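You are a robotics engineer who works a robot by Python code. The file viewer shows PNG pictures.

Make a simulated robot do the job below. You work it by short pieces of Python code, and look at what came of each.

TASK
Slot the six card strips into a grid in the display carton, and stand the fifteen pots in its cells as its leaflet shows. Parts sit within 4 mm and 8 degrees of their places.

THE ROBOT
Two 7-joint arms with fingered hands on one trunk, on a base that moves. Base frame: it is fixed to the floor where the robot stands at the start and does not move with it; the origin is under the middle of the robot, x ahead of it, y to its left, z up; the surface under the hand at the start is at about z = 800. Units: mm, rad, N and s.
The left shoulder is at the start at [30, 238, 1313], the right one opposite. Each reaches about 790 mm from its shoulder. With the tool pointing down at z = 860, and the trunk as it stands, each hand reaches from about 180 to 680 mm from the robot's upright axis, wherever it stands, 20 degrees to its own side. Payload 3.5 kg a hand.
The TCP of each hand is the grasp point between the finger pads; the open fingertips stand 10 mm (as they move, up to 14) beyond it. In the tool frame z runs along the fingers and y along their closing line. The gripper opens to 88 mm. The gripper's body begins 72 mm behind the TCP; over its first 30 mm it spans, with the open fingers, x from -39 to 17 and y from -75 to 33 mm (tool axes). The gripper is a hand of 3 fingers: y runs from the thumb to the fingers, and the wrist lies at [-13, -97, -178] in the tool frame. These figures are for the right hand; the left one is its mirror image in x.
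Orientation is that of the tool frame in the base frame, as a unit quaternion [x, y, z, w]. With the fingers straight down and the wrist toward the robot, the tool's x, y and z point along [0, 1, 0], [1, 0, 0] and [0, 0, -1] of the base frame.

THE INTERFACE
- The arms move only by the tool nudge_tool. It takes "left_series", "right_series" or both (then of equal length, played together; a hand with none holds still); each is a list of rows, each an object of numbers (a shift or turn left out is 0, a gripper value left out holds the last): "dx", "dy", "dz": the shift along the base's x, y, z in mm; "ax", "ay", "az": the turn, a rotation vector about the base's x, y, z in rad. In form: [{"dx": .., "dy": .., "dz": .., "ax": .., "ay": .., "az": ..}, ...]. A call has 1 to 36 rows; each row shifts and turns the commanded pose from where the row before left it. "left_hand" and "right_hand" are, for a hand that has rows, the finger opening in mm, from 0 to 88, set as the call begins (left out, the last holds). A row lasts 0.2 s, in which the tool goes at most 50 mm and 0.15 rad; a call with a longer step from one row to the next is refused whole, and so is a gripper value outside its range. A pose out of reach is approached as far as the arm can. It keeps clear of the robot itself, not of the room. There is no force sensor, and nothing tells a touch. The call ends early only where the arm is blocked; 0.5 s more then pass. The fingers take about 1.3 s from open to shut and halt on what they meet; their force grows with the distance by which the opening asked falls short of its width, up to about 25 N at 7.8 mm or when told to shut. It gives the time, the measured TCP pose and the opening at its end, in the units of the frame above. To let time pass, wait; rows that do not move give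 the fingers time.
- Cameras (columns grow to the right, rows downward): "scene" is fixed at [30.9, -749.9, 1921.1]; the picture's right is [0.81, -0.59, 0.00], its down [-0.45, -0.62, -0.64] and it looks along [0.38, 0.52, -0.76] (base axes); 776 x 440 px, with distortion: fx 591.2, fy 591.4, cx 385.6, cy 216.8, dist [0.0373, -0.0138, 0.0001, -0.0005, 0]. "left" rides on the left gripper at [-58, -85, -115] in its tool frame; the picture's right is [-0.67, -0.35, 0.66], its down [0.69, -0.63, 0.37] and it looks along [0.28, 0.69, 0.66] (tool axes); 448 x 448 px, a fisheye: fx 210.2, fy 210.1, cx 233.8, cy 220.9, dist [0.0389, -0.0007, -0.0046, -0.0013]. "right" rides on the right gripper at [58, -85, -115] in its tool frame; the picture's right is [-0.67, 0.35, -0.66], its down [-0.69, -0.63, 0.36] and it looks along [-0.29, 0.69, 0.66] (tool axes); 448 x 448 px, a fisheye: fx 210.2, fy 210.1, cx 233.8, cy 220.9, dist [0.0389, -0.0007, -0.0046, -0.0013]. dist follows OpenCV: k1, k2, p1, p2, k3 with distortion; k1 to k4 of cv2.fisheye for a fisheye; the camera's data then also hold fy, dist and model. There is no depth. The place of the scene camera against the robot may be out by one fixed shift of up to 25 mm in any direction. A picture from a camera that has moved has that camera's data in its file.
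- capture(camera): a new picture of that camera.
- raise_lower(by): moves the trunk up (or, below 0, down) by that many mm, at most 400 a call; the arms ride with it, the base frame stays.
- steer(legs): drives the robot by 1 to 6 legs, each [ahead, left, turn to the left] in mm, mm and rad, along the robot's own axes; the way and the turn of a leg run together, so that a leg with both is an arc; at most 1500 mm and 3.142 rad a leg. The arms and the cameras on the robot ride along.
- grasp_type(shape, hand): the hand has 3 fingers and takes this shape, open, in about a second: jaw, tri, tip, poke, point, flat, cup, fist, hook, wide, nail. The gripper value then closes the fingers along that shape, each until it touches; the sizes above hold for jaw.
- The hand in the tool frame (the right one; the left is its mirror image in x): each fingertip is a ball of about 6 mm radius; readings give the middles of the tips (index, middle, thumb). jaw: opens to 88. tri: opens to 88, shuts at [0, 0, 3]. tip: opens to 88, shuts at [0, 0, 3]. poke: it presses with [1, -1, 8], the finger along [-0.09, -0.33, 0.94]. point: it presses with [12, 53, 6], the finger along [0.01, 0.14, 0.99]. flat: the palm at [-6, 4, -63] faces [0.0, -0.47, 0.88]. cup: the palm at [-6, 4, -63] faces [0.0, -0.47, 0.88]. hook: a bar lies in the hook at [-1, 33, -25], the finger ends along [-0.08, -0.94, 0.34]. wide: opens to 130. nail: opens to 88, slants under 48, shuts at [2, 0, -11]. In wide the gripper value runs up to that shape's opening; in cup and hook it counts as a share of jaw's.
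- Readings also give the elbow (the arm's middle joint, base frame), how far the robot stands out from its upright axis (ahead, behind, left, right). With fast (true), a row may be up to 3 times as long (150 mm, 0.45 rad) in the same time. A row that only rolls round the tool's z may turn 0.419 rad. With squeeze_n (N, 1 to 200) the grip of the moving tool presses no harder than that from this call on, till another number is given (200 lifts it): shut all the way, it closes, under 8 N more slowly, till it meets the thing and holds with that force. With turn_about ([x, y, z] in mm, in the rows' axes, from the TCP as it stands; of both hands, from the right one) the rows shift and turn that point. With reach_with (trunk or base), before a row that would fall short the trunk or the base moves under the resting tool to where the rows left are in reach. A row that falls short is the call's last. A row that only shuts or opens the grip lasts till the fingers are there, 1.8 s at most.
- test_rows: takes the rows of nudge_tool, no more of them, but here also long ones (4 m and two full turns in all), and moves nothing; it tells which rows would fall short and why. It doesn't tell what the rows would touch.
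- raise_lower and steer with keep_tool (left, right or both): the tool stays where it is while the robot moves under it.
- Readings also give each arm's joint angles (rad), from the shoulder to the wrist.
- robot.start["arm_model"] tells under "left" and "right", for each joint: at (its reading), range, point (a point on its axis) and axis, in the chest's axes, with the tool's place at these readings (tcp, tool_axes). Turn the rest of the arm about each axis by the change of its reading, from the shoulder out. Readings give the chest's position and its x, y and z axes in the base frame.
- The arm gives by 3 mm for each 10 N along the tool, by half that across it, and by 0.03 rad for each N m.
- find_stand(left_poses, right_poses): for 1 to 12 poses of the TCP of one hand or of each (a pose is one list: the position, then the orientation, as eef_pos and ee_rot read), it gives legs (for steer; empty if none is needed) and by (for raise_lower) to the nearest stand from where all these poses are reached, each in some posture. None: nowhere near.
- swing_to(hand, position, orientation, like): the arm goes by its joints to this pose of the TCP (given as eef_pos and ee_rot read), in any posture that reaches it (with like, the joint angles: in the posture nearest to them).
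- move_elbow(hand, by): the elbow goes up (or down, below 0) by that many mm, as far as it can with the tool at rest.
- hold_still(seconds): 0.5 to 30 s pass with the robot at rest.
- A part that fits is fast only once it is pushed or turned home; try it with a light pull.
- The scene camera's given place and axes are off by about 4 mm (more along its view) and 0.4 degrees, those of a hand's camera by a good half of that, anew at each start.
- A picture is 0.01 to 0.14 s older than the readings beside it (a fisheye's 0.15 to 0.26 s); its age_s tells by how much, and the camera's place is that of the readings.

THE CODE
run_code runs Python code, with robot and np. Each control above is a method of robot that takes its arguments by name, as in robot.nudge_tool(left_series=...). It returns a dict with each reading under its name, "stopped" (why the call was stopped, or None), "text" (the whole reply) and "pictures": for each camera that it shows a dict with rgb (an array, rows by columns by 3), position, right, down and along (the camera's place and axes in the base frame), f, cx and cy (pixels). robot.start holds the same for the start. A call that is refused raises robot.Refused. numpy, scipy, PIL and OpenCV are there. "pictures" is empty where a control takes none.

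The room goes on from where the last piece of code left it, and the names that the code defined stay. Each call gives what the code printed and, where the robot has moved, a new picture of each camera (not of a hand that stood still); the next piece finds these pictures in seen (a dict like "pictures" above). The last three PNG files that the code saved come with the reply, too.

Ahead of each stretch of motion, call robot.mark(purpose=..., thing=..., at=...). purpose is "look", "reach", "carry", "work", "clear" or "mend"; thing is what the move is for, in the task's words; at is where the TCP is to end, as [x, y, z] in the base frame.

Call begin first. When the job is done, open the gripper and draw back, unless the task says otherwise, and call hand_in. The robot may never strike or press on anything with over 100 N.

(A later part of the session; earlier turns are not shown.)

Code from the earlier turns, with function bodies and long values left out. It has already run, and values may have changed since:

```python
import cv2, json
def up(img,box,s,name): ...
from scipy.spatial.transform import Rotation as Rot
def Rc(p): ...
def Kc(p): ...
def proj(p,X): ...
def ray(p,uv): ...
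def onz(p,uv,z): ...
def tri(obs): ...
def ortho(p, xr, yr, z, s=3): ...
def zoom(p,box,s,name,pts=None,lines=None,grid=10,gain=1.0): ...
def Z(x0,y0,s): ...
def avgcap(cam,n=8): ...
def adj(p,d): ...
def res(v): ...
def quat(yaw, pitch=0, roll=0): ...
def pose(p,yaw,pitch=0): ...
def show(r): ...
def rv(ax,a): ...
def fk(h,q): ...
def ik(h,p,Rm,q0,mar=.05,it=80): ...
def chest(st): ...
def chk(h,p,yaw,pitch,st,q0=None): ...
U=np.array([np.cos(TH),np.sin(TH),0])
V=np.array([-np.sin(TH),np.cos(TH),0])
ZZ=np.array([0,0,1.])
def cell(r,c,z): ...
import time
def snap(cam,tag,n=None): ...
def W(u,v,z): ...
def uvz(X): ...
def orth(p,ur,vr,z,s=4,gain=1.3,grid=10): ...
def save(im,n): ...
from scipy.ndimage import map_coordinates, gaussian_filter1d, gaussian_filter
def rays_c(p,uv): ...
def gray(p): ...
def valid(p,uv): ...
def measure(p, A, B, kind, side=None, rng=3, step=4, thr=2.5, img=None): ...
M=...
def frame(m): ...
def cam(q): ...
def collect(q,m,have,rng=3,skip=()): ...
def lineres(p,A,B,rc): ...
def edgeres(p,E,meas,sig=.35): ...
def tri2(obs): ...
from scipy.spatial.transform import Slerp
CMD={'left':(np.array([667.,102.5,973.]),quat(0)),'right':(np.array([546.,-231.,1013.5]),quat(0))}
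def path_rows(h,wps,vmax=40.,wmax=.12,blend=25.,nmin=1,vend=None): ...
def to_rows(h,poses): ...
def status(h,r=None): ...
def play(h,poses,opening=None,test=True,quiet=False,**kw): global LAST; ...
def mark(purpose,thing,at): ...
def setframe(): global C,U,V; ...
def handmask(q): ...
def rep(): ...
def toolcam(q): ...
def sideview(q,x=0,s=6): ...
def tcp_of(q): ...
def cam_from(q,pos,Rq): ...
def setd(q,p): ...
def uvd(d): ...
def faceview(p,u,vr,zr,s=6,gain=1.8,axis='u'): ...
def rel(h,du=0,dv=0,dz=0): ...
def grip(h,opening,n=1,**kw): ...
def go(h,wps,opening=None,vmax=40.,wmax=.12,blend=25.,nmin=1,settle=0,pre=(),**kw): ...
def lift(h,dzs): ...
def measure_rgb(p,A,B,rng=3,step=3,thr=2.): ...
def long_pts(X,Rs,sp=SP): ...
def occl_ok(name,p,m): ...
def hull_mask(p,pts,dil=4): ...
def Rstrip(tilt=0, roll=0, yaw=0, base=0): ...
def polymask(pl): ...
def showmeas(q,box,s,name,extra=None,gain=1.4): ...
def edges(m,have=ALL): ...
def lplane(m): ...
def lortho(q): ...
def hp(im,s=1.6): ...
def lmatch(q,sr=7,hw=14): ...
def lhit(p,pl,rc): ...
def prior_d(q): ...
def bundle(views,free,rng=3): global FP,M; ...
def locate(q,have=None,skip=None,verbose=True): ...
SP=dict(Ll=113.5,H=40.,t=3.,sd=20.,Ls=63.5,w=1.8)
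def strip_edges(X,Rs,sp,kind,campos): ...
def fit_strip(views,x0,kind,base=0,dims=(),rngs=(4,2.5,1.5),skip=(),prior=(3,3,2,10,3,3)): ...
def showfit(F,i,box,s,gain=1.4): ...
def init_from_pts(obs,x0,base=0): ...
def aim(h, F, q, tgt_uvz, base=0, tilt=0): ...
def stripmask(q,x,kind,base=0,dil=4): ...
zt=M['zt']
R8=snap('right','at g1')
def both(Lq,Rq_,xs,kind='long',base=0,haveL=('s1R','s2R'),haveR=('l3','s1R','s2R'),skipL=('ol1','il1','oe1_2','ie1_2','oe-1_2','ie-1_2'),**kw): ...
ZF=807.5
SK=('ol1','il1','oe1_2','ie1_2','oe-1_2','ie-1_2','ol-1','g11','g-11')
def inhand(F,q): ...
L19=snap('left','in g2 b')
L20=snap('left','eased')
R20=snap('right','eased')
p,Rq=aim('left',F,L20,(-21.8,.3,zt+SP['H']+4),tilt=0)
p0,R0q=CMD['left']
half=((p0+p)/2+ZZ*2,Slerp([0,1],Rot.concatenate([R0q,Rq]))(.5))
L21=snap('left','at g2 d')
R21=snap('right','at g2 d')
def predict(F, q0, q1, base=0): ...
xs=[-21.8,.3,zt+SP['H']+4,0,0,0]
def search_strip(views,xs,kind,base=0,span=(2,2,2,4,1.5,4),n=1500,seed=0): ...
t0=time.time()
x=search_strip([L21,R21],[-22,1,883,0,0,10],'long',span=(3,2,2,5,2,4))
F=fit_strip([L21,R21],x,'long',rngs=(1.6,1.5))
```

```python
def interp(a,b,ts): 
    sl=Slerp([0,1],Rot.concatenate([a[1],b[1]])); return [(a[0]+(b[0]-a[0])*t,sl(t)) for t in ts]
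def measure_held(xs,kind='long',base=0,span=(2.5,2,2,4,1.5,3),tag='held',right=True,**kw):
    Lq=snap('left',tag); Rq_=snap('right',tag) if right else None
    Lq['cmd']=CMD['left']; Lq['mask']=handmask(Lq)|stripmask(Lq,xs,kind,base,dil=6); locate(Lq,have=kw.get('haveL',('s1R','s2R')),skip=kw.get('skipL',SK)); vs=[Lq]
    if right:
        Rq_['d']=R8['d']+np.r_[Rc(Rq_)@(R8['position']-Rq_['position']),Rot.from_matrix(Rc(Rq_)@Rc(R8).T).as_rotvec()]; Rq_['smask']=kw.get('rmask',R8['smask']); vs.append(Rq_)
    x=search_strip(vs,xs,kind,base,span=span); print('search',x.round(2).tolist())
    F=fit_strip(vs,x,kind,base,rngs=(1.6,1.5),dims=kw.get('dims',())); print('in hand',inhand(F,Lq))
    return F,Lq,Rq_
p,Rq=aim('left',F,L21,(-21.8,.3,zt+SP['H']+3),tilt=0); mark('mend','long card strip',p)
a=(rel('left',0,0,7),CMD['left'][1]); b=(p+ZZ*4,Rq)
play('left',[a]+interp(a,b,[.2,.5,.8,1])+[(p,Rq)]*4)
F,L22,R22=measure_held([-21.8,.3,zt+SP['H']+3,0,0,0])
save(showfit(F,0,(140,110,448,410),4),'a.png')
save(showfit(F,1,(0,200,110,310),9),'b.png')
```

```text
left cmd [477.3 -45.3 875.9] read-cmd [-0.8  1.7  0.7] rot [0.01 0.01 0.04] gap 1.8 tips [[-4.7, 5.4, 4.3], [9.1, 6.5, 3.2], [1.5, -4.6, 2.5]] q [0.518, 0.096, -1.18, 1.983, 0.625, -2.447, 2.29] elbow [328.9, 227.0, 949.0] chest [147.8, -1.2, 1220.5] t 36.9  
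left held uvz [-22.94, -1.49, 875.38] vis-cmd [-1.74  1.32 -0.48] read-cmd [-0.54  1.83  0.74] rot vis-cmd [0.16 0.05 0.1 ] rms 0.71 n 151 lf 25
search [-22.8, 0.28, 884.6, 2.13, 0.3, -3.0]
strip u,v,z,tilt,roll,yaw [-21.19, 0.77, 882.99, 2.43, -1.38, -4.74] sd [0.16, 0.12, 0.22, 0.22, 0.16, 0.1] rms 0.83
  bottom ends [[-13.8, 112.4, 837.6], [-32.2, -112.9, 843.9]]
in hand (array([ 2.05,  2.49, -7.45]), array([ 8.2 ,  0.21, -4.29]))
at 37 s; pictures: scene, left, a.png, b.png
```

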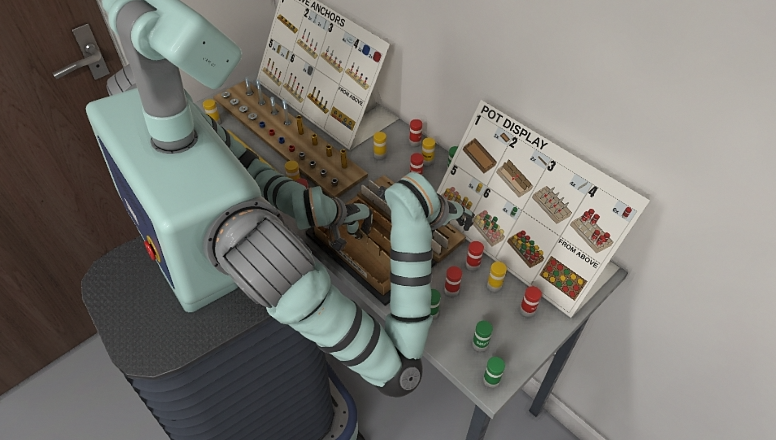

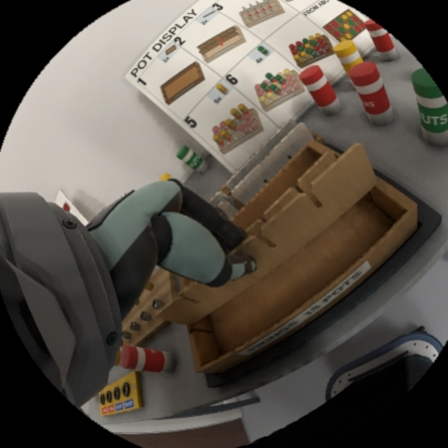

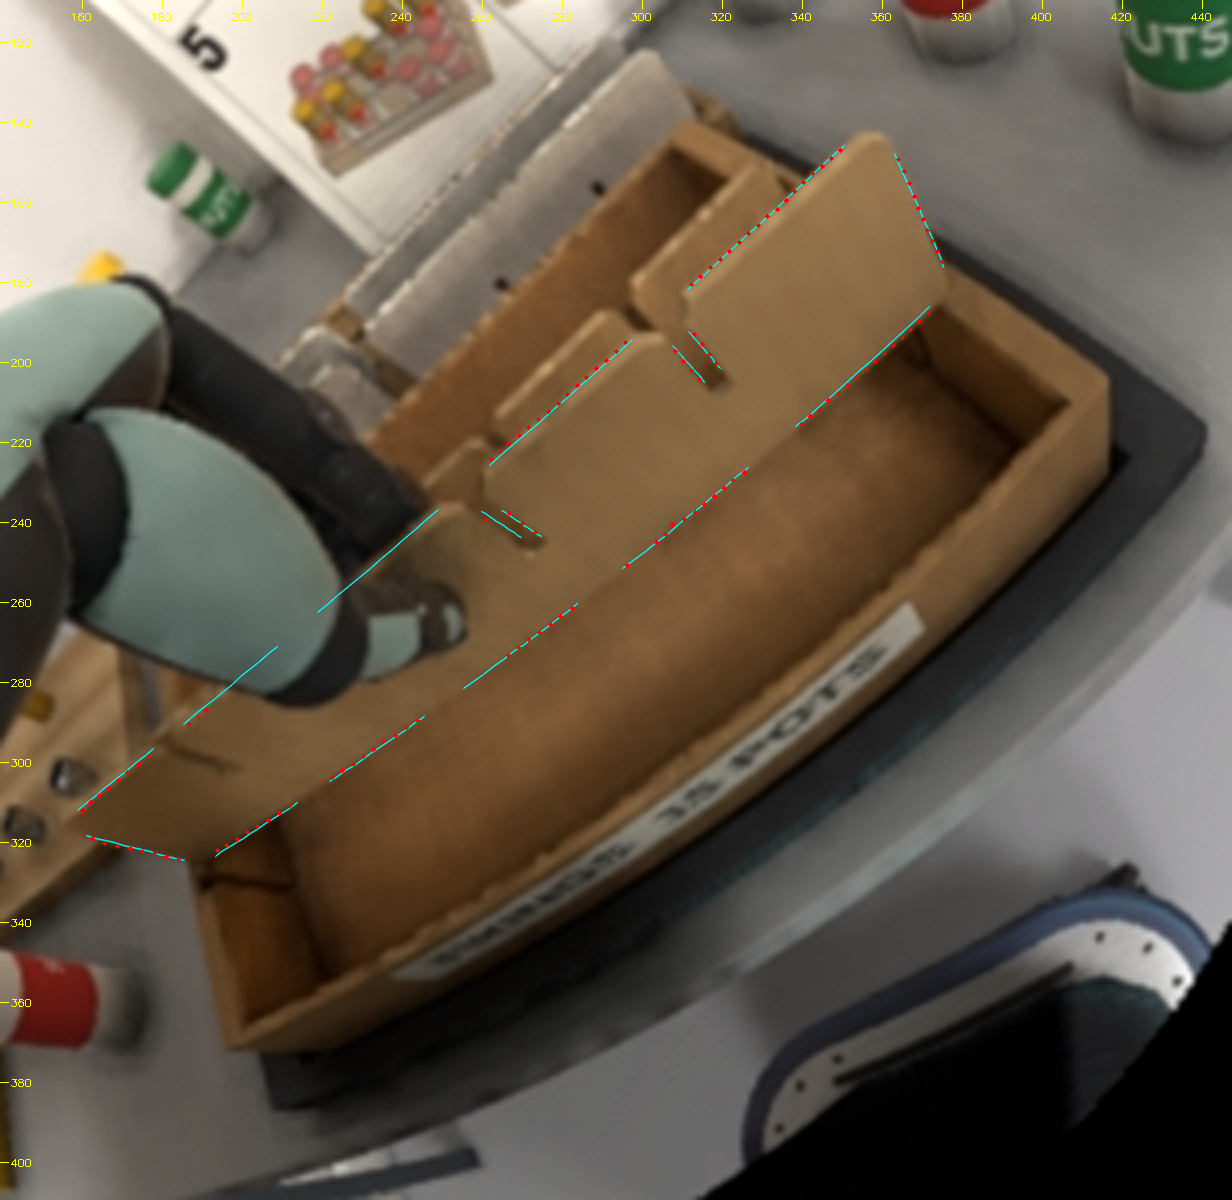

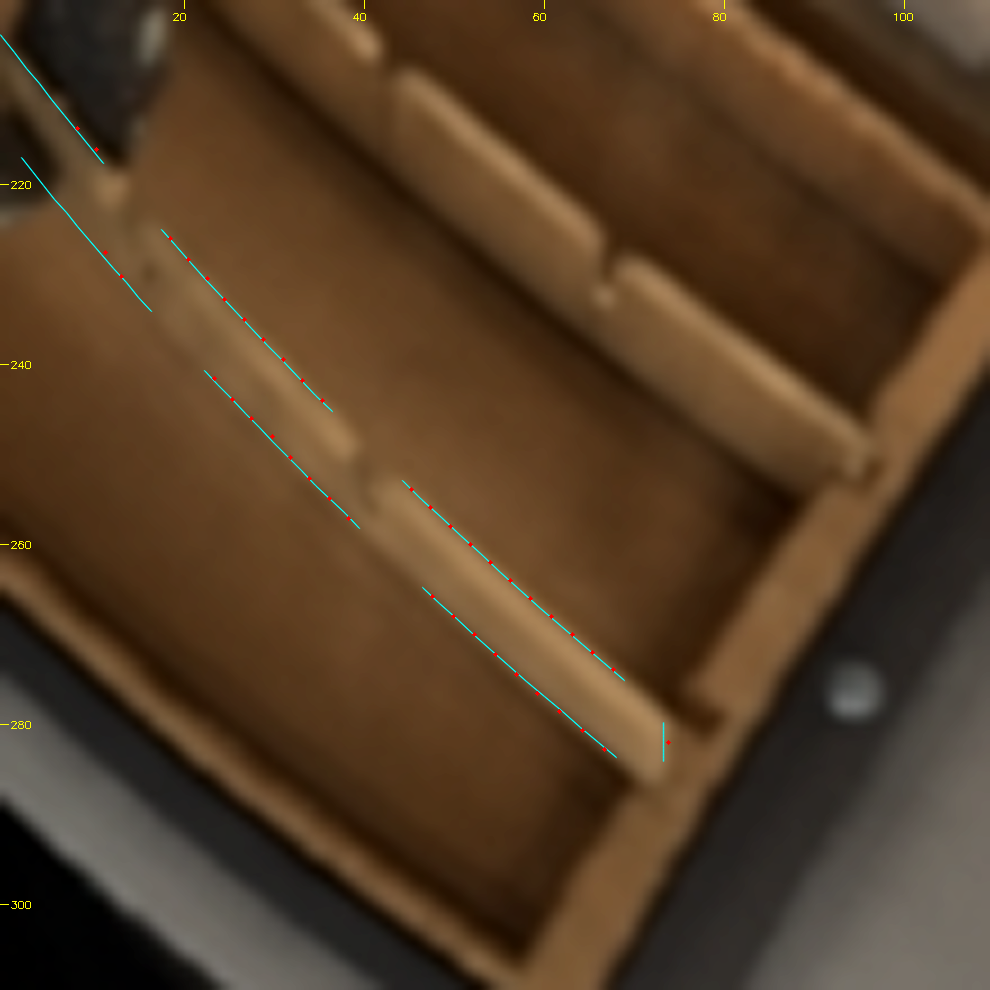

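```python
p,Rq=aim('left',F,L22,(-21.8,.3,zt+SP['H']+5),tilt=0); mark('mend','long card strip',p)
a=(rel('left',0,0,4),CMD['left'][1]); b=(p,Rq)
play('left',[a]+interp(a,b,[.3,.7,1])+[(p,Rq)]*4)
F,L23,R23=measure_held([-21.8,.3,zt+SP['H']+5,0,0,0],span=(2.5,2,2,4,2,5))
save(showfit(F,0,(140,110,448,410),4),'a.png')
save(np.hstack([zoom(q,(170,170,285,285),5,None,gain=2.6,grid=10) for q in (L21,L22,L23)]),'c.png')
```

```text
left cmd [477.2 -45.7 877.8] read-cmd [-1.7  0.9  1.3] rot [-0.1   0.03 -0.07] gap 1.2 tips [[-4.2, 4.9, 3.3], [9.1, 6.5, 3.2], [2.4, -5.8, 2.0]] q [0.471, 0.033, -1.171, 1.943, 0.56, -2.534, 2.332] elbow [312.8, 212.4, 944.2] chest [147.7, -1.3, 1220.5] t 38.6  
left held uvz [-23.09, -1.83, 877.36] vis-cmd [-1.78  1.37 -0.45] read-cmd [-1.59  1.18  1.29] rot vis-cmd [-0.01 -0.07 -0.07] rms 0.70 n 137 lf 22
search [-22.19, 0.75, 884.98, -0.46, -0.86, -1.4]
strip u,v,z,tilt,roll,yaw [-22.23, 0.73, 885.34, -0.28, -0.69, -1.43] sd [0.16, 0.11, 0.21, 0.22, 0.16, 0.09] rms 0.76
  bottom ends [[-19.2, 113.3, 841.7], [-24.8, -112.8, 844.4]]
in hand (array([ 2.44,  2.19, -7.76]), array([ 8.09, -0.33, -5.55]))
at 39 s; pictures: scene, left, a.png, c.png
```

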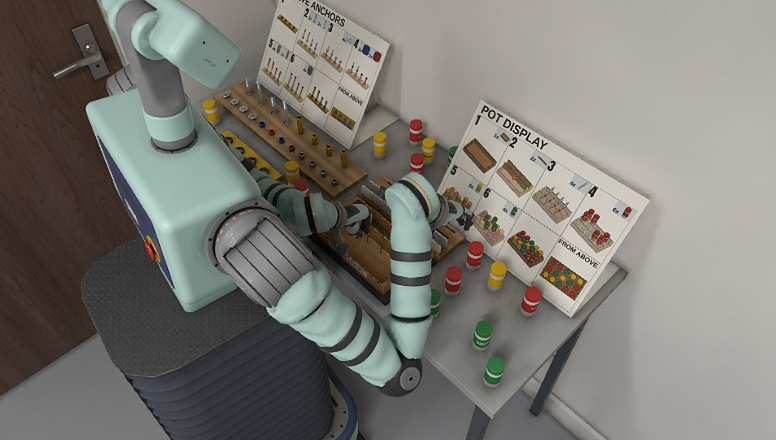

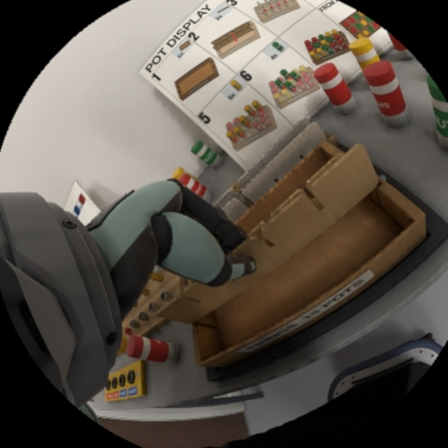

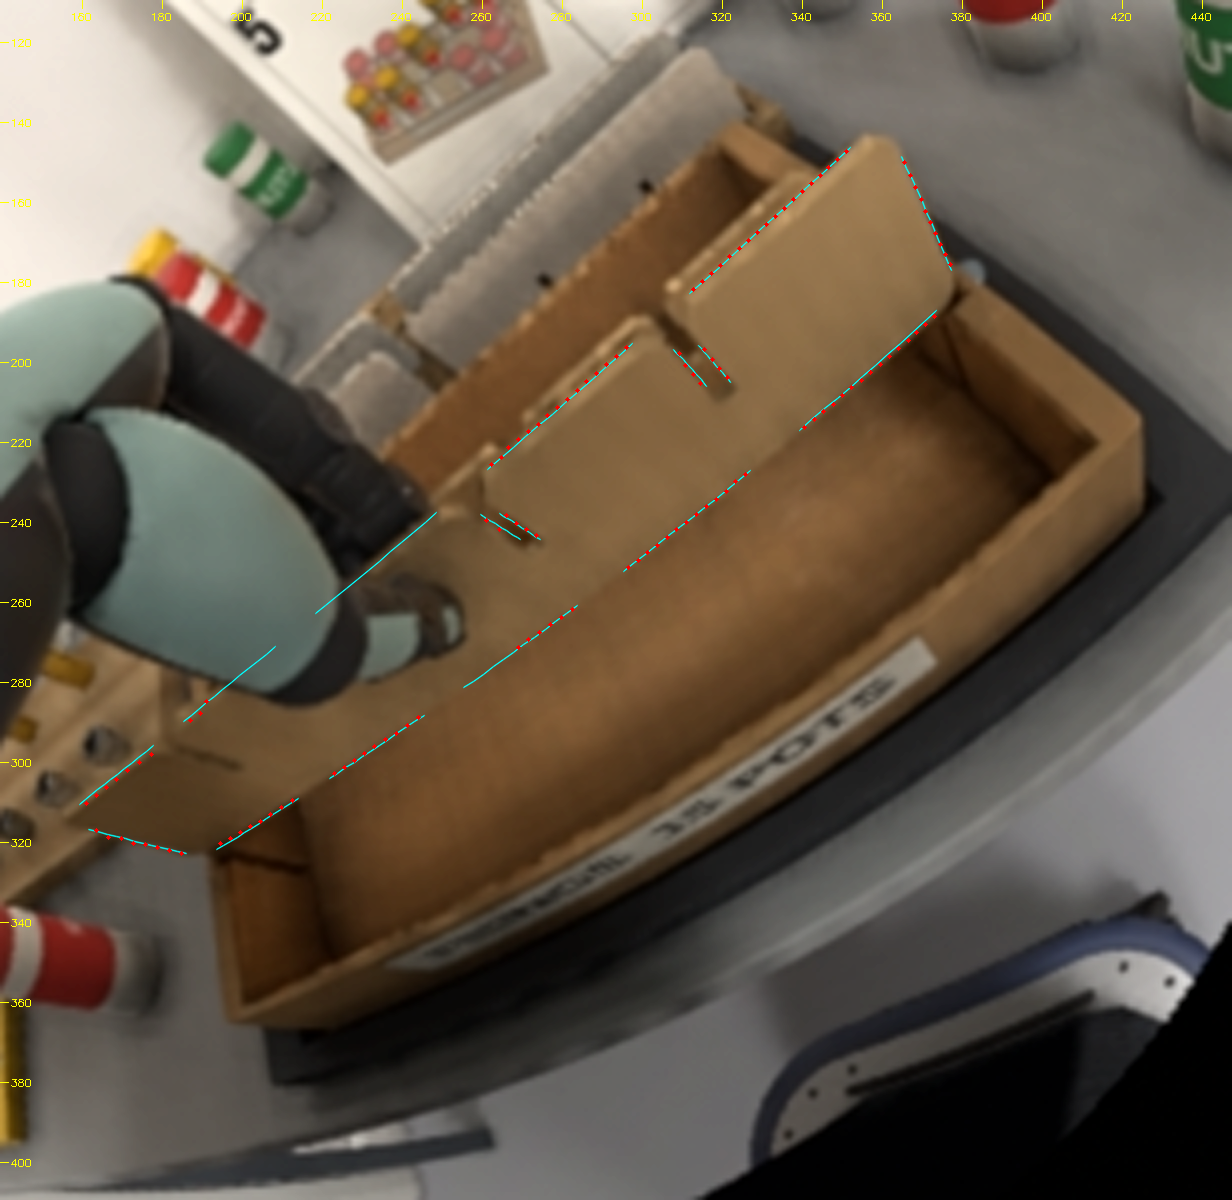

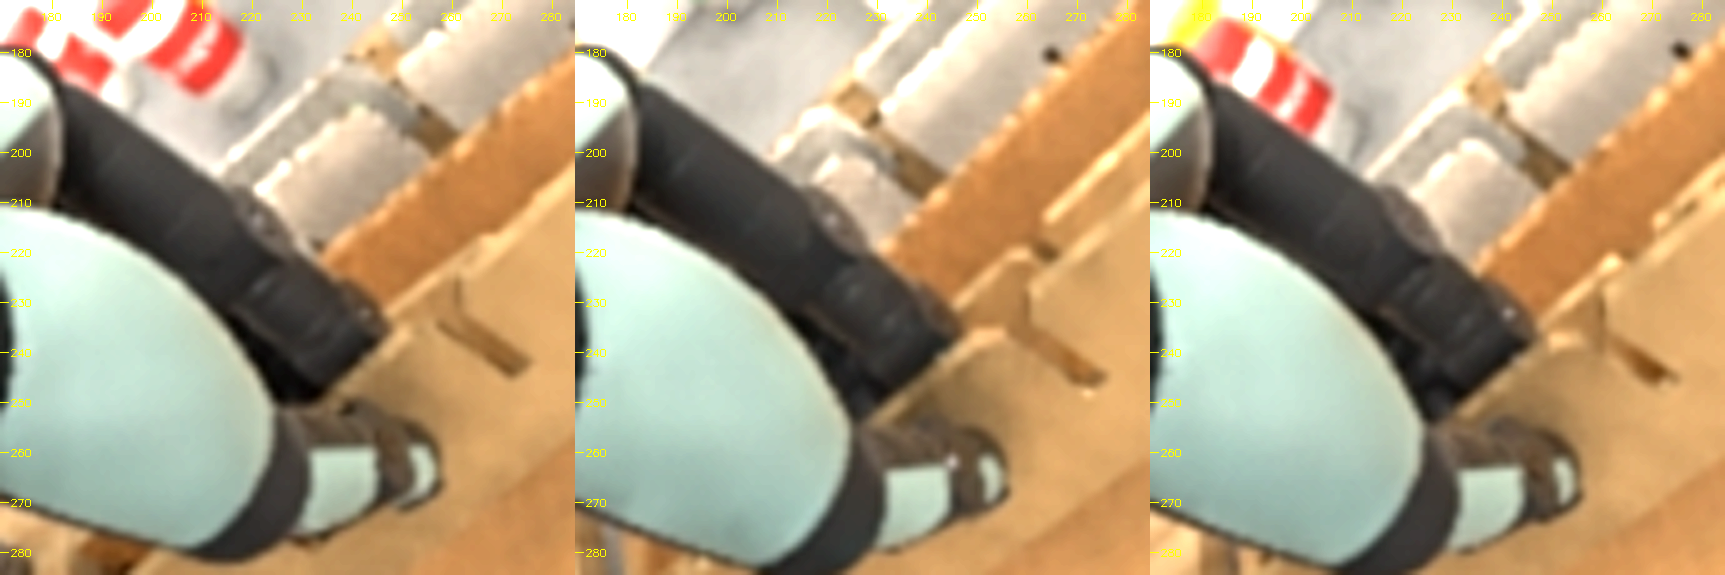

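```python
p,Rq=aim('left',F,L23,(-21.8,.3,zt+SP['H']+1.8),tilt=0); Rq=Rot.from_euler('z',.3,degrees=True)*Rq; mark('mend','long card strip',p)
play('left',[(p+ZZ*2,Rq)]+[(p,Rq)]*3)
F,L24,R24=measure_held([-21.8,.3,zt+SP['H']+1.8,0,0,0],span=(2,1.5,1.5,3,1.5,3))
save(showfit(F,0,(140,110,448,410),4),'a.png')
save(np.vstack([orth(cam(L24),(-45,5),(-130,130),zt,s=6,gain=1.7),orth(cam(R24),(-45,5),(-130,130),zt,s=6,gain=1.7)]),'c.png')
```

```text
left cmd [477.7 -46.  874.3] read-cmd [-1.5  1.4  0.9] rot [ 0.38  0.26 -0.08] gap 1.2 tips [[-4.2, 4.9, 3.3], [9.1, 6.5, 3.2], [2.4, -5.8, 2.0]] q [0.454, 0.005, -1.159, 1.909, 0.55, -2.557, 2.339] elbow [307.5, 205.7, 942.2] chest [147.8, -1.2, 1220.5] t 39.5  
left held uvz [-23.3, -1.98, 874.88] vis-cmd [-2.45  1.58  0.56] read-cmd [-1.31  1.64  0.89] rot vis-cmd [ 0.41  0.18 -0.14] rms 0.68 n 143 lf 23
search [-22.1, 0.69, 882.23, 0.11, -0.02, 0.02]
strip u,v,z,tilt,roll,yaw [-22.14, 0.46, 883.03, 0.67, 0.73, 0.27] sd [0.16, 0.11, 0.2, 0.22, 0.16, 0.09] rms 0.86
  bottom ends [[-23.1, 114.1, 842.2], [-22.1, -112.1, 839.3]]
in hand (array([ 2.41,  2.51, -7.86]), array([ 8.48,  0.03, -5.51]))
at 40 s; pictures: scene, left, a.png, c.png
```

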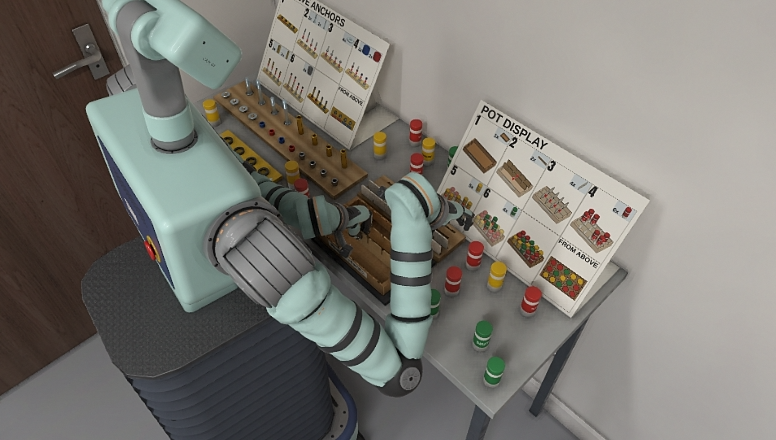

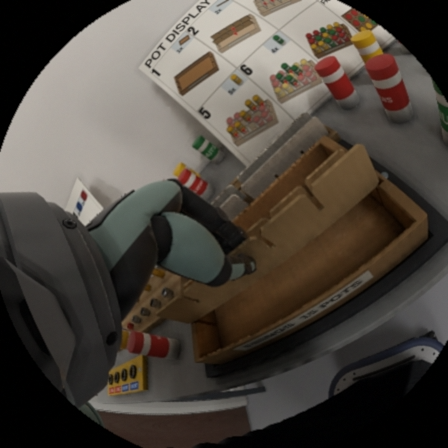

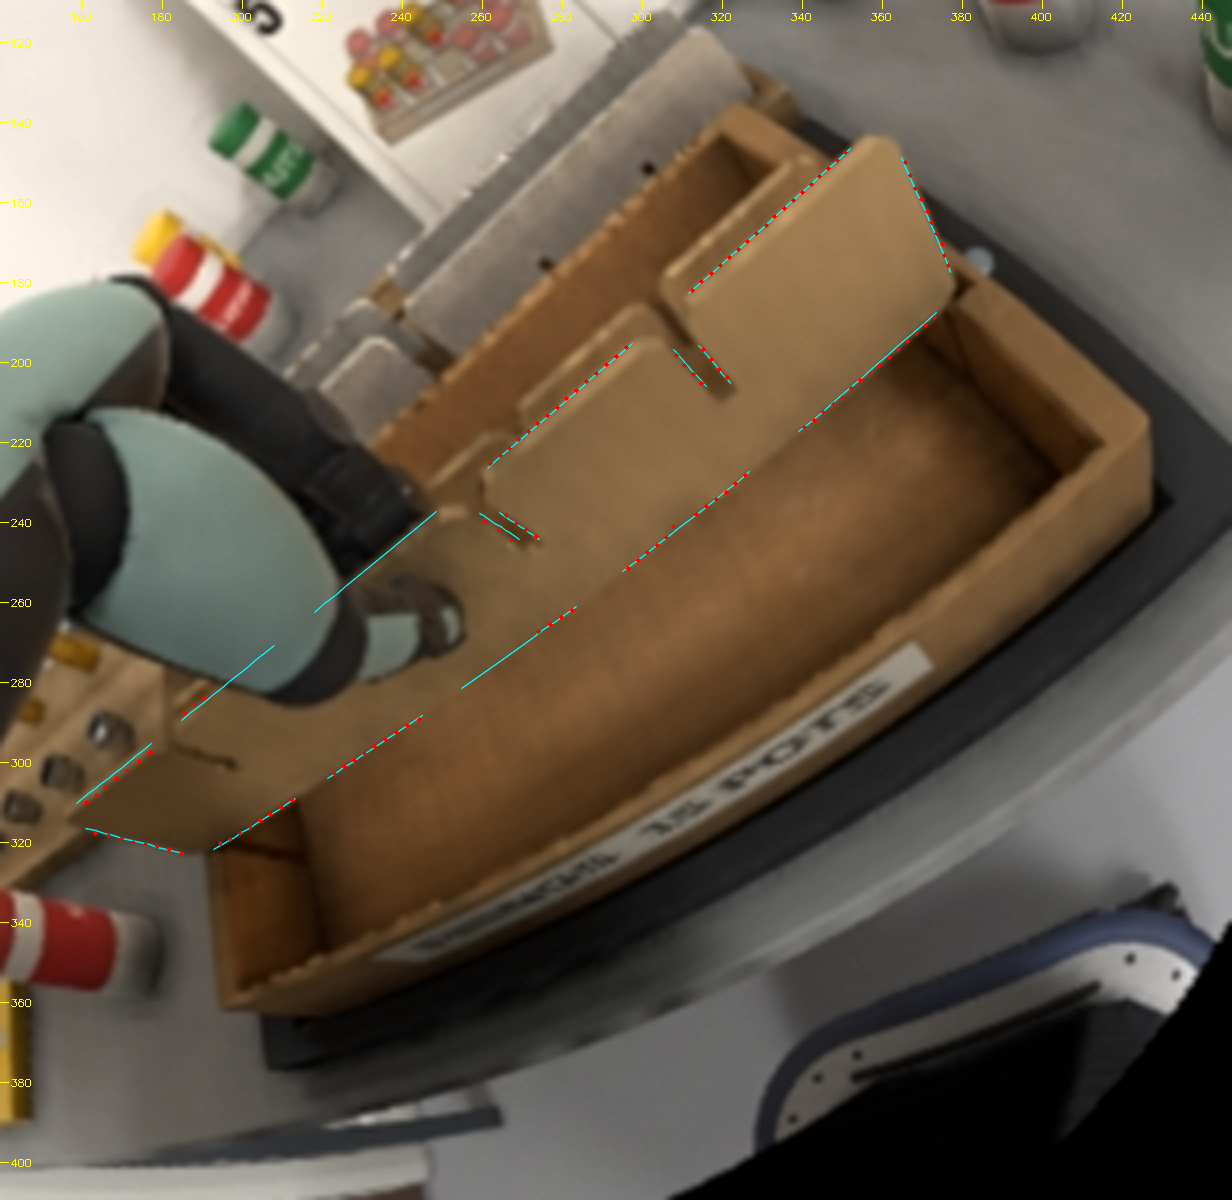

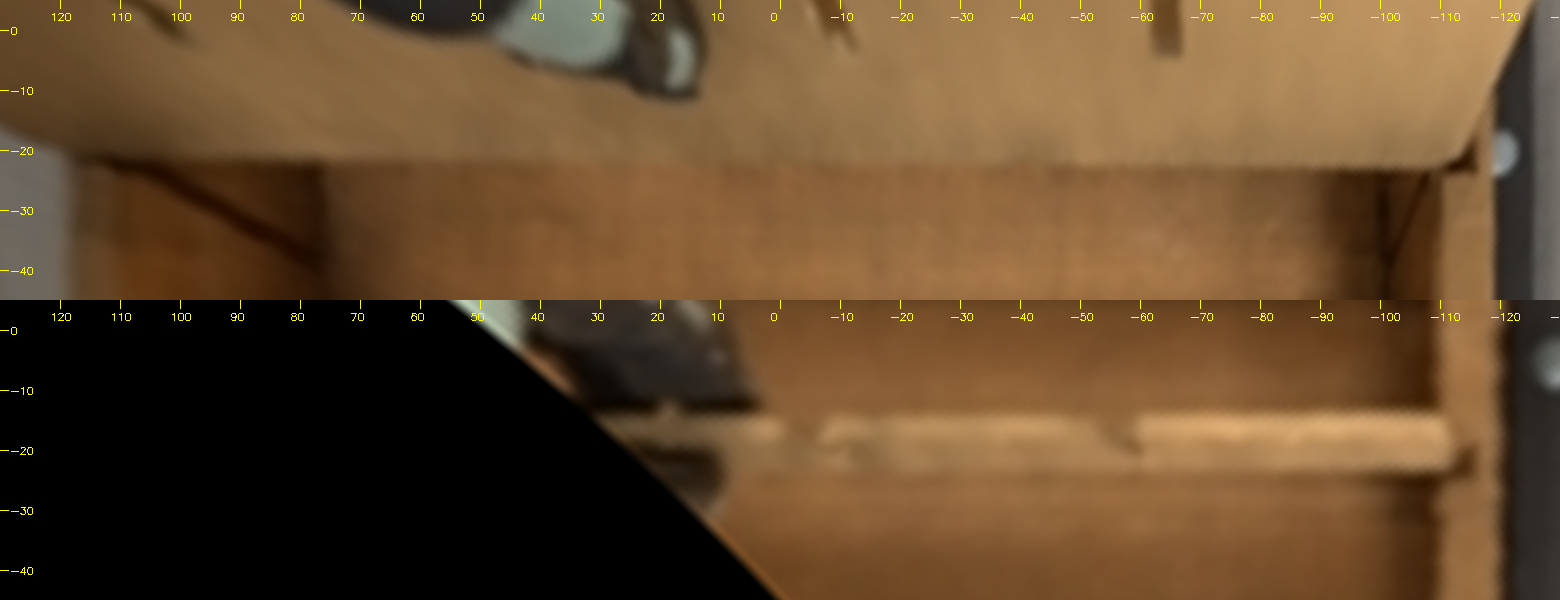

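```python
Rq=Rot.from_euler('z',-.35,degrees=True)*CMD['left'][1]; p=rel('left',.6,0,0); mark('work','long card strip',p-ZZ*34)
play('left',[(p-ZZ*d,Rq) for d in(.5,2.5,4.5,7,9.5,9.5,9.5)])
F,L25,R25=measure_held([-22,.3,F['x'][2]-7,0,0,0],span=(2,1.5,4,3,2,4))
save(showfit(F,0,(140,110,448,410),4),'a.png')
```

```text
left cmd [478.3 -46.  864.8] read-cmd [-0.5  0.3  1.3] rot [0.4  0.1  0.27] gap 1.2 tips [[-4.2, 4.9, 3.3], [9.1, 6.5, 3.2], [2.4, -5.8, 2.0]] q [0.464, 0.016, -1.173, 1.885, 0.539, -2.519, 2.344] elbow [310.5, 207.7, 943.4] chest [147.7, -1.3, 1220.5] t 41.0  
left held uvz [-21.82, -2.81, 865.23] vis-cmd [-1.57  0.74  0.42] read-cmd [-0.48  0.33  1.29] rot vis-cmd [ 0.37 -0.01  0.23] rms 0.57 n 144 lf 23
search [-20.79, -0.23, 873.12, 0.35, 0.24, -0.04]
strip u,v,z,tilt,roll,yaw [-20.75, -0.39, 873.82, 0.78, 0.75, -0.1] sd [0.15, 0.11, 0.18, 0.2, 0.13, 0.09] rms 0.75
  bottom ends [[-21.1, 113.3, 833.0], [-21.6, -112.9, 830.0]]
in hand (array([ 2.41,  2.5 , -8.29]), array([ 8.77,  0.12, -5.9 ]))
at 41 s; pictures: scene, left, a.png
```

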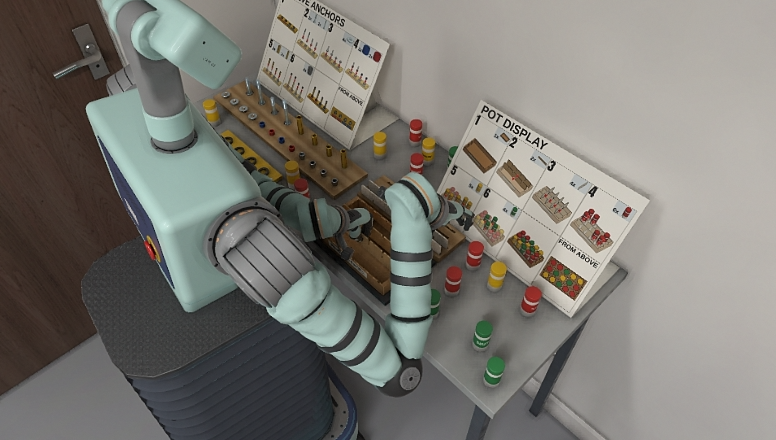

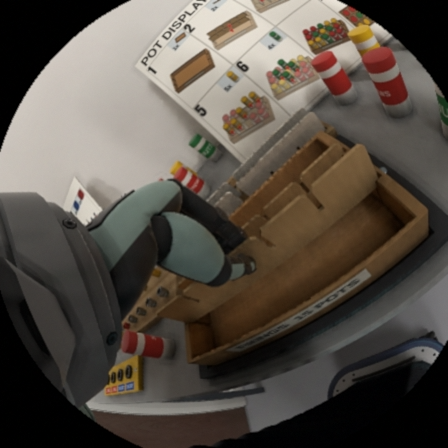

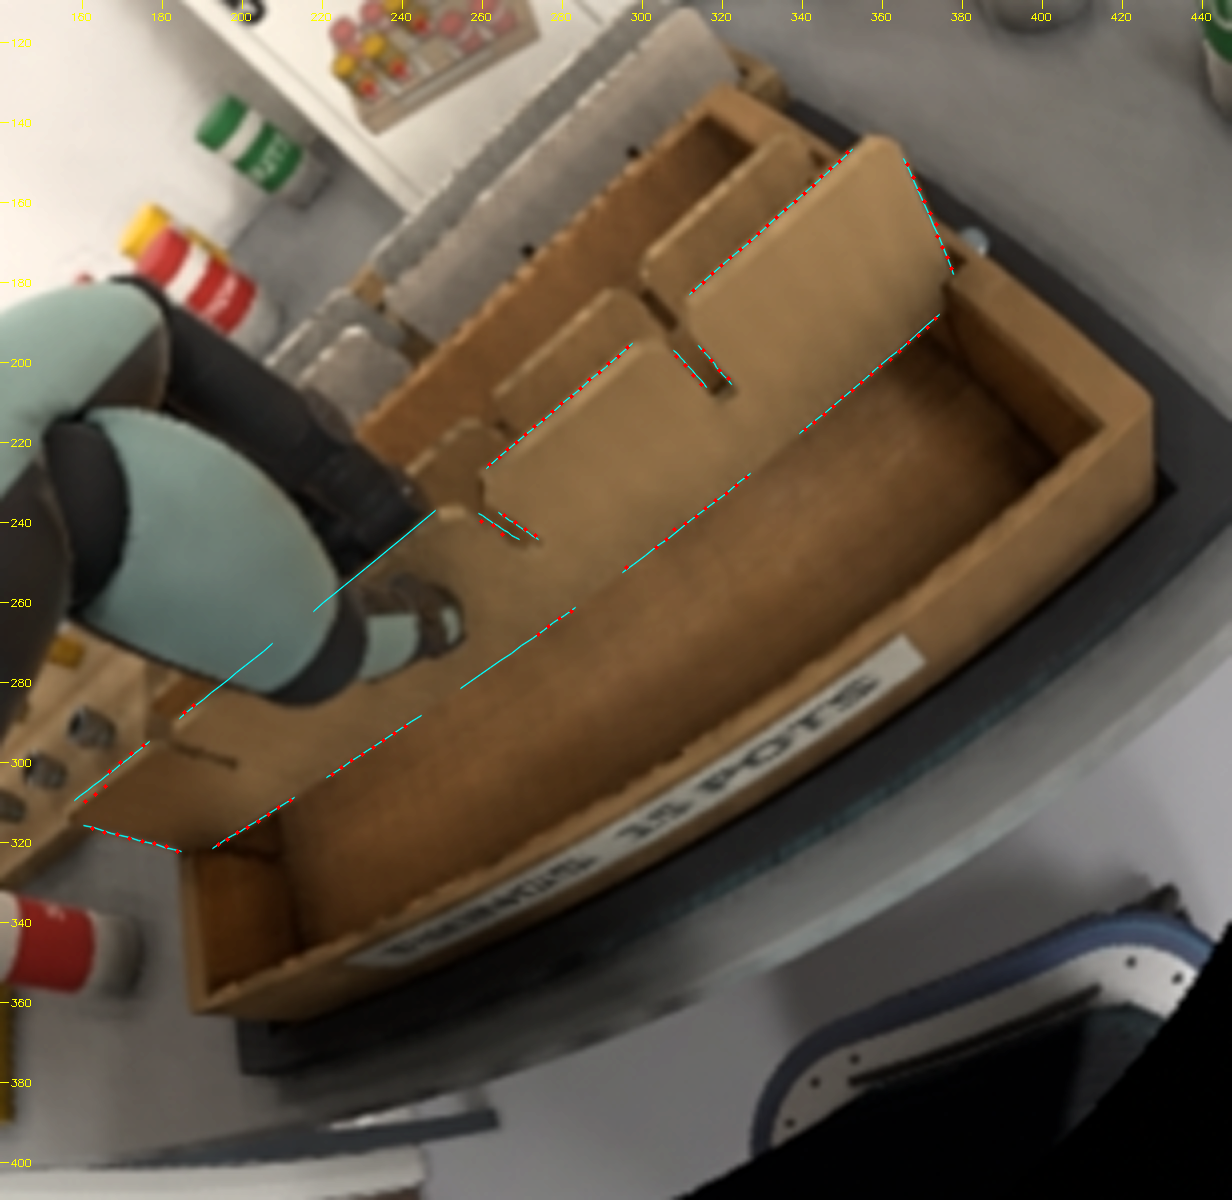

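```python
p=rel('left',-.4,.5,0); Rq=CMD['left'][1]
play('left',[(p-ZZ*d,Rq) for d in(5,12,19,24,26.5,26.5,26.5)])
L26=snap('left','home g2'); R26=snap('right','home g2')
xs=[-22,0,ZF+42.3,0,0,0]; L26['cmd']=CMD['left']; L26['mask']=handmask(L26)|stripmask(L26,xs,'long'); locate(L26,have=(),skip=SK)
R26['d']=R8['d']+np.r_[Rc(R26)@(R8['position']-R26['position']),Rot.from_matrix(Rc(R26)@Rc(R8).T).as_rotvec()]
save(np.vstack([faceview(cam(L26),-23.5,(-125,125),(795,860),s=5,gain=1.7),orth(cam(R26),(-45,45),(-125,125),850,s=5,gain=1.5)]),'a.png')
```

```text
left cmd [477.9 -45.5 838.3] read-cmd [-1.3  1.1  3. ] rot [ 0.09  0.24 -0.26] gap 1.2 tips [[-4.2, 4.9, 3.3], [9.1, 6.5, 3.2], [2.0, -5.2, 1.8]] q [0.504, 0.063, -1.232, 1.836, 0.543, -2.424, 2.386] elbow [323.5, 219.6, 945.9] chest [147.1, -1.0, 1220.4] t 42.5  
left home g2 uvz [-21.98, -3.82, 840.3] vis-cmd [-1.33 -0.77  1.99] read-cmd [-1.09  1.28  2.99] rot vis-cmd [0.15 0.12 0.32] rms 0.70 n 140 lf 20
at 43 s; pictures: scene, left, a.png
```

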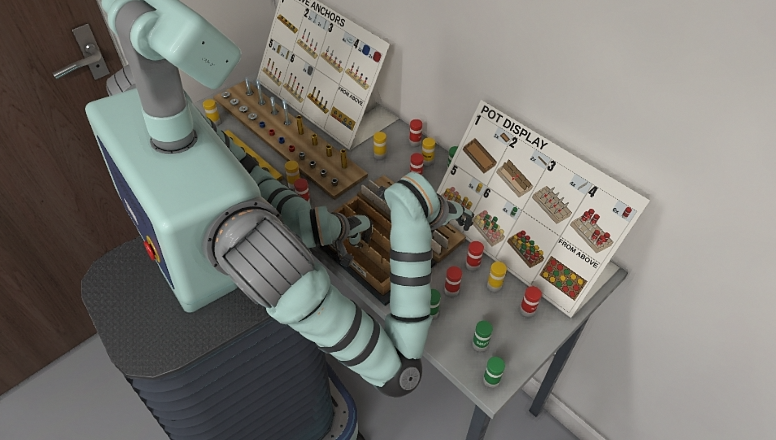

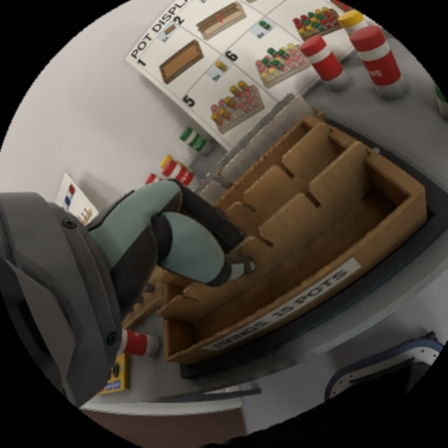

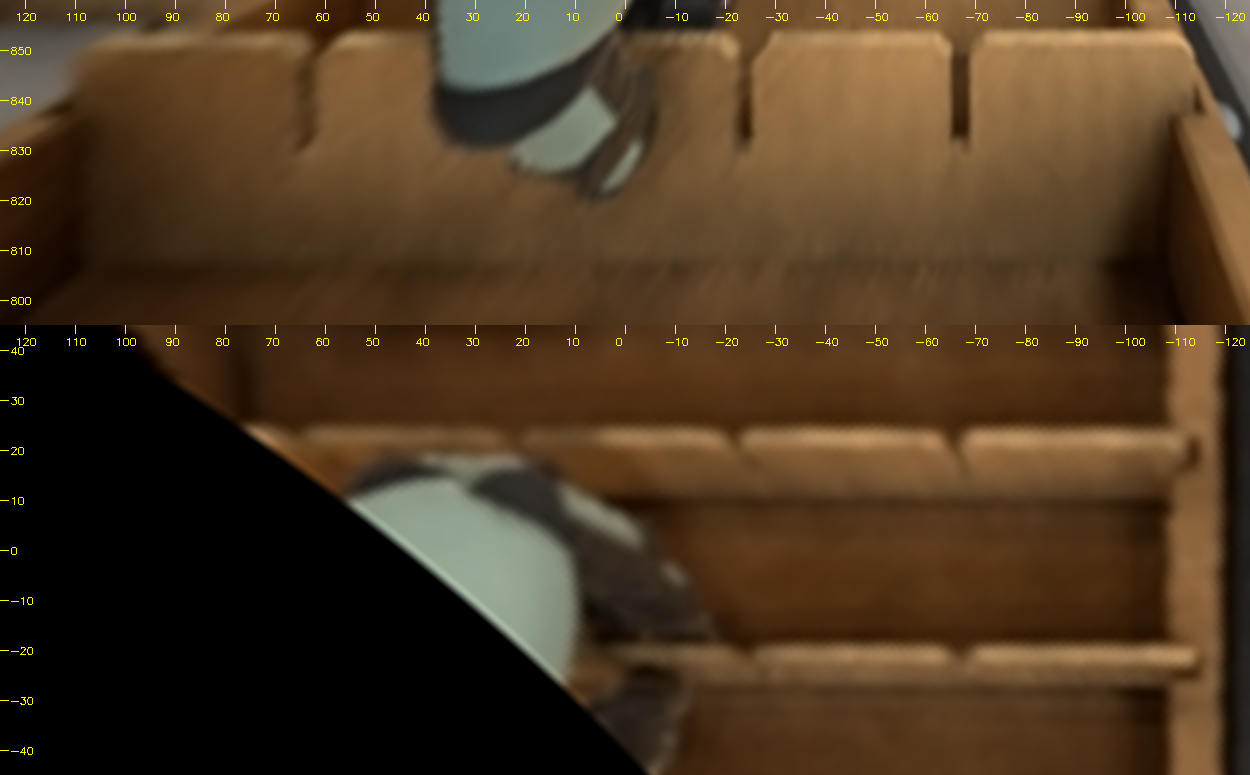

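```python
mark('work','long card strip',rel('left',0,1.6,1.7))
p=rel('left',0,1.6,1.7); Rq=CMD['left'][1]
play('left',[(p,Rq),(p,Rq)],quiet=True)
RS=Rot.from_euler('z',2,degrees=True)*quat(M['th'],-7)
OFF=U*-1.1+V*1.1+ZZ*.8
def approach_short(row,side,pre):
    tgt=W(M['u%d'%row]-.2,side*69.3-1.5,861)-OFF
    mark('reach','short card strip',tgt)
    old=CMD['left']; CMD['left']=pre[-1]; up=pre[-1][0].copy(); up[2]=886; d=tgt-up; d[2]=0; d/=np.linalg.norm(d)
    ps=path_rows('left',[(up+d*8,),(tgt+ZZ*24-d*8,RS),(tgt,)],vmax=38,blend=10); CMD['left']=old
    play('left',pre+ps+[ps[-1]]*3,opening=10)
    return snap('left','at short')
mark('clear','long card strip',rel('left',dz=30))
L27=approach_short(2,-1,lift('left',[0,0,8,22]))
locate(L27,have=('s1L','s1R','s2L','s2R'),skip=())
showmeas(L27,(100,90,448,448),3,'a.png');
```

```text
left cmd [631.1 -93.7 860.2] read-cmd [-2.2  2.1  3.1] rot [0.19 0.26 0.16] gap 10.1 tips [[-4.4, 10.7, 3.8], [10.4, 11.5, 2.6], [0.9, -10.3, 2.2]] q [0.991, -0.007, -0.99, 1.248, 0.878, -1.92, 1.979] elbow [435.4, 169.7, 1041.7] chest [147.8, -1.6, 1220.2] t 46.9  
left at short uvz [122.31, -70.46, 862.4] vis-cmd [-2.22  1.44  2.2 ] read-cmd [-1.92  2.42  3.1 ] rot vis-cmd [0.29 0.17 0.31] rms 0.93 n 238 lf 15
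at 47 s; pictures: scene, left, a.png
```

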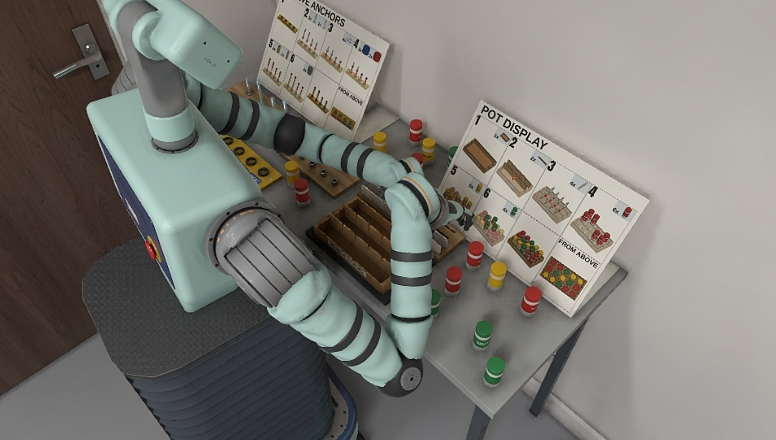

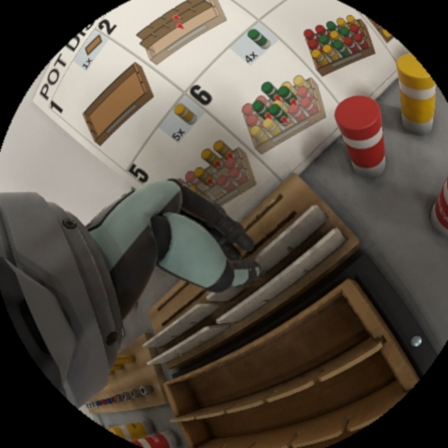

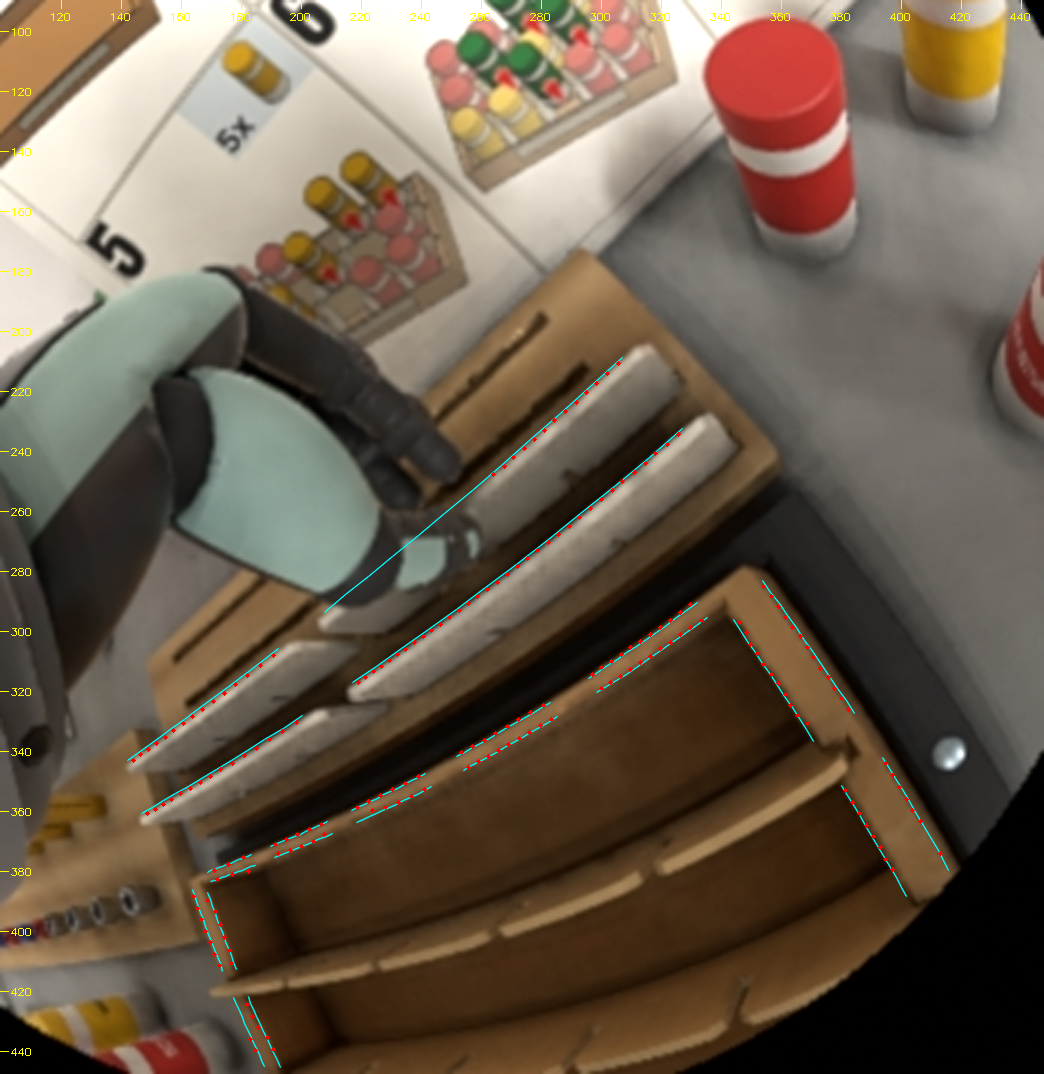

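```python
RP=Rot.from_euler('z',-90,degrees=True)*RS
def take_short(du,dv,dz,vt,offp,Rp=None):
    Rp=RP if Rp is None else Rp
    tgt=rel('left',du,dv,dz); mark('reach','short card strip',tgt)
    go('left',[(rel('left',du,dv,-5),),(tgt,)],vmax=10,blend=2,quiet=True)
    grip('left',0,squeeze_n=8)
    tgt=W(0,vt,850+6+SP['H'])+offp; mark('carry','short card strip',tgt)
    up=rel('left',0,0,66); d=tgt-up; d[2]=0; d/=np.linalg.norm(d)
    go('left',[(up,),(tgt+ZZ*12-d*5,Rp),(tgt,)],pre=lift('left',[4,12,26,42]),vmax=30,wmax=.14,blend=8,settle=4)
take_short(.8,0,-23.3,-66,U*(-1.5+1.5)+V*(1.5-1.2)+ZZ*(-8.5))
L28=snap('left','over s1'); R28=snap('right','over s1')
zoom(L28,(120,60,448,448),3,'a.png',gain=1.4,grid=20); zoom(R28,(0,120,180,340),5,'b.png',gain=1.3,grid=20);
```

```text
left cmd [631.9 -93.6 836.9] read-cmd [-0.1  1.9  1.1] rot [0.19 0.26 0.16] gap 2.0 tips [[-3.6, 5.5, 2.9], [9.0, 5.8, 3.3], [0.5, -7.4, 1.4]] q [0.984, -0.019, -1.026, 1.173, 0.826, -1.815, 1.946] elbow [433.5, 167.9, 1037.0] chest [147.9, -1.5, 1220.2] t 49.4  
left cmd [ 506.9 -104.7  889.8] read-cmd [-0.1  1.7  1.1] rot [ 0.48  0.02 -0.14] gap 2.3 tips [[-4.1, 3.9, 3.1], [8.8, 4.7, 3.3], [0.5, -7.4, 1.4]] q [0.983, 0.274, -1.11, 1.717, 1.335, -1.45, 0.475] elbow [449.6, 252.6, 1048.7] chest [147.6, -1.1, 1220.7] t 53.9
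at 54 s; pictures: scene, left, a.png, b.png
```

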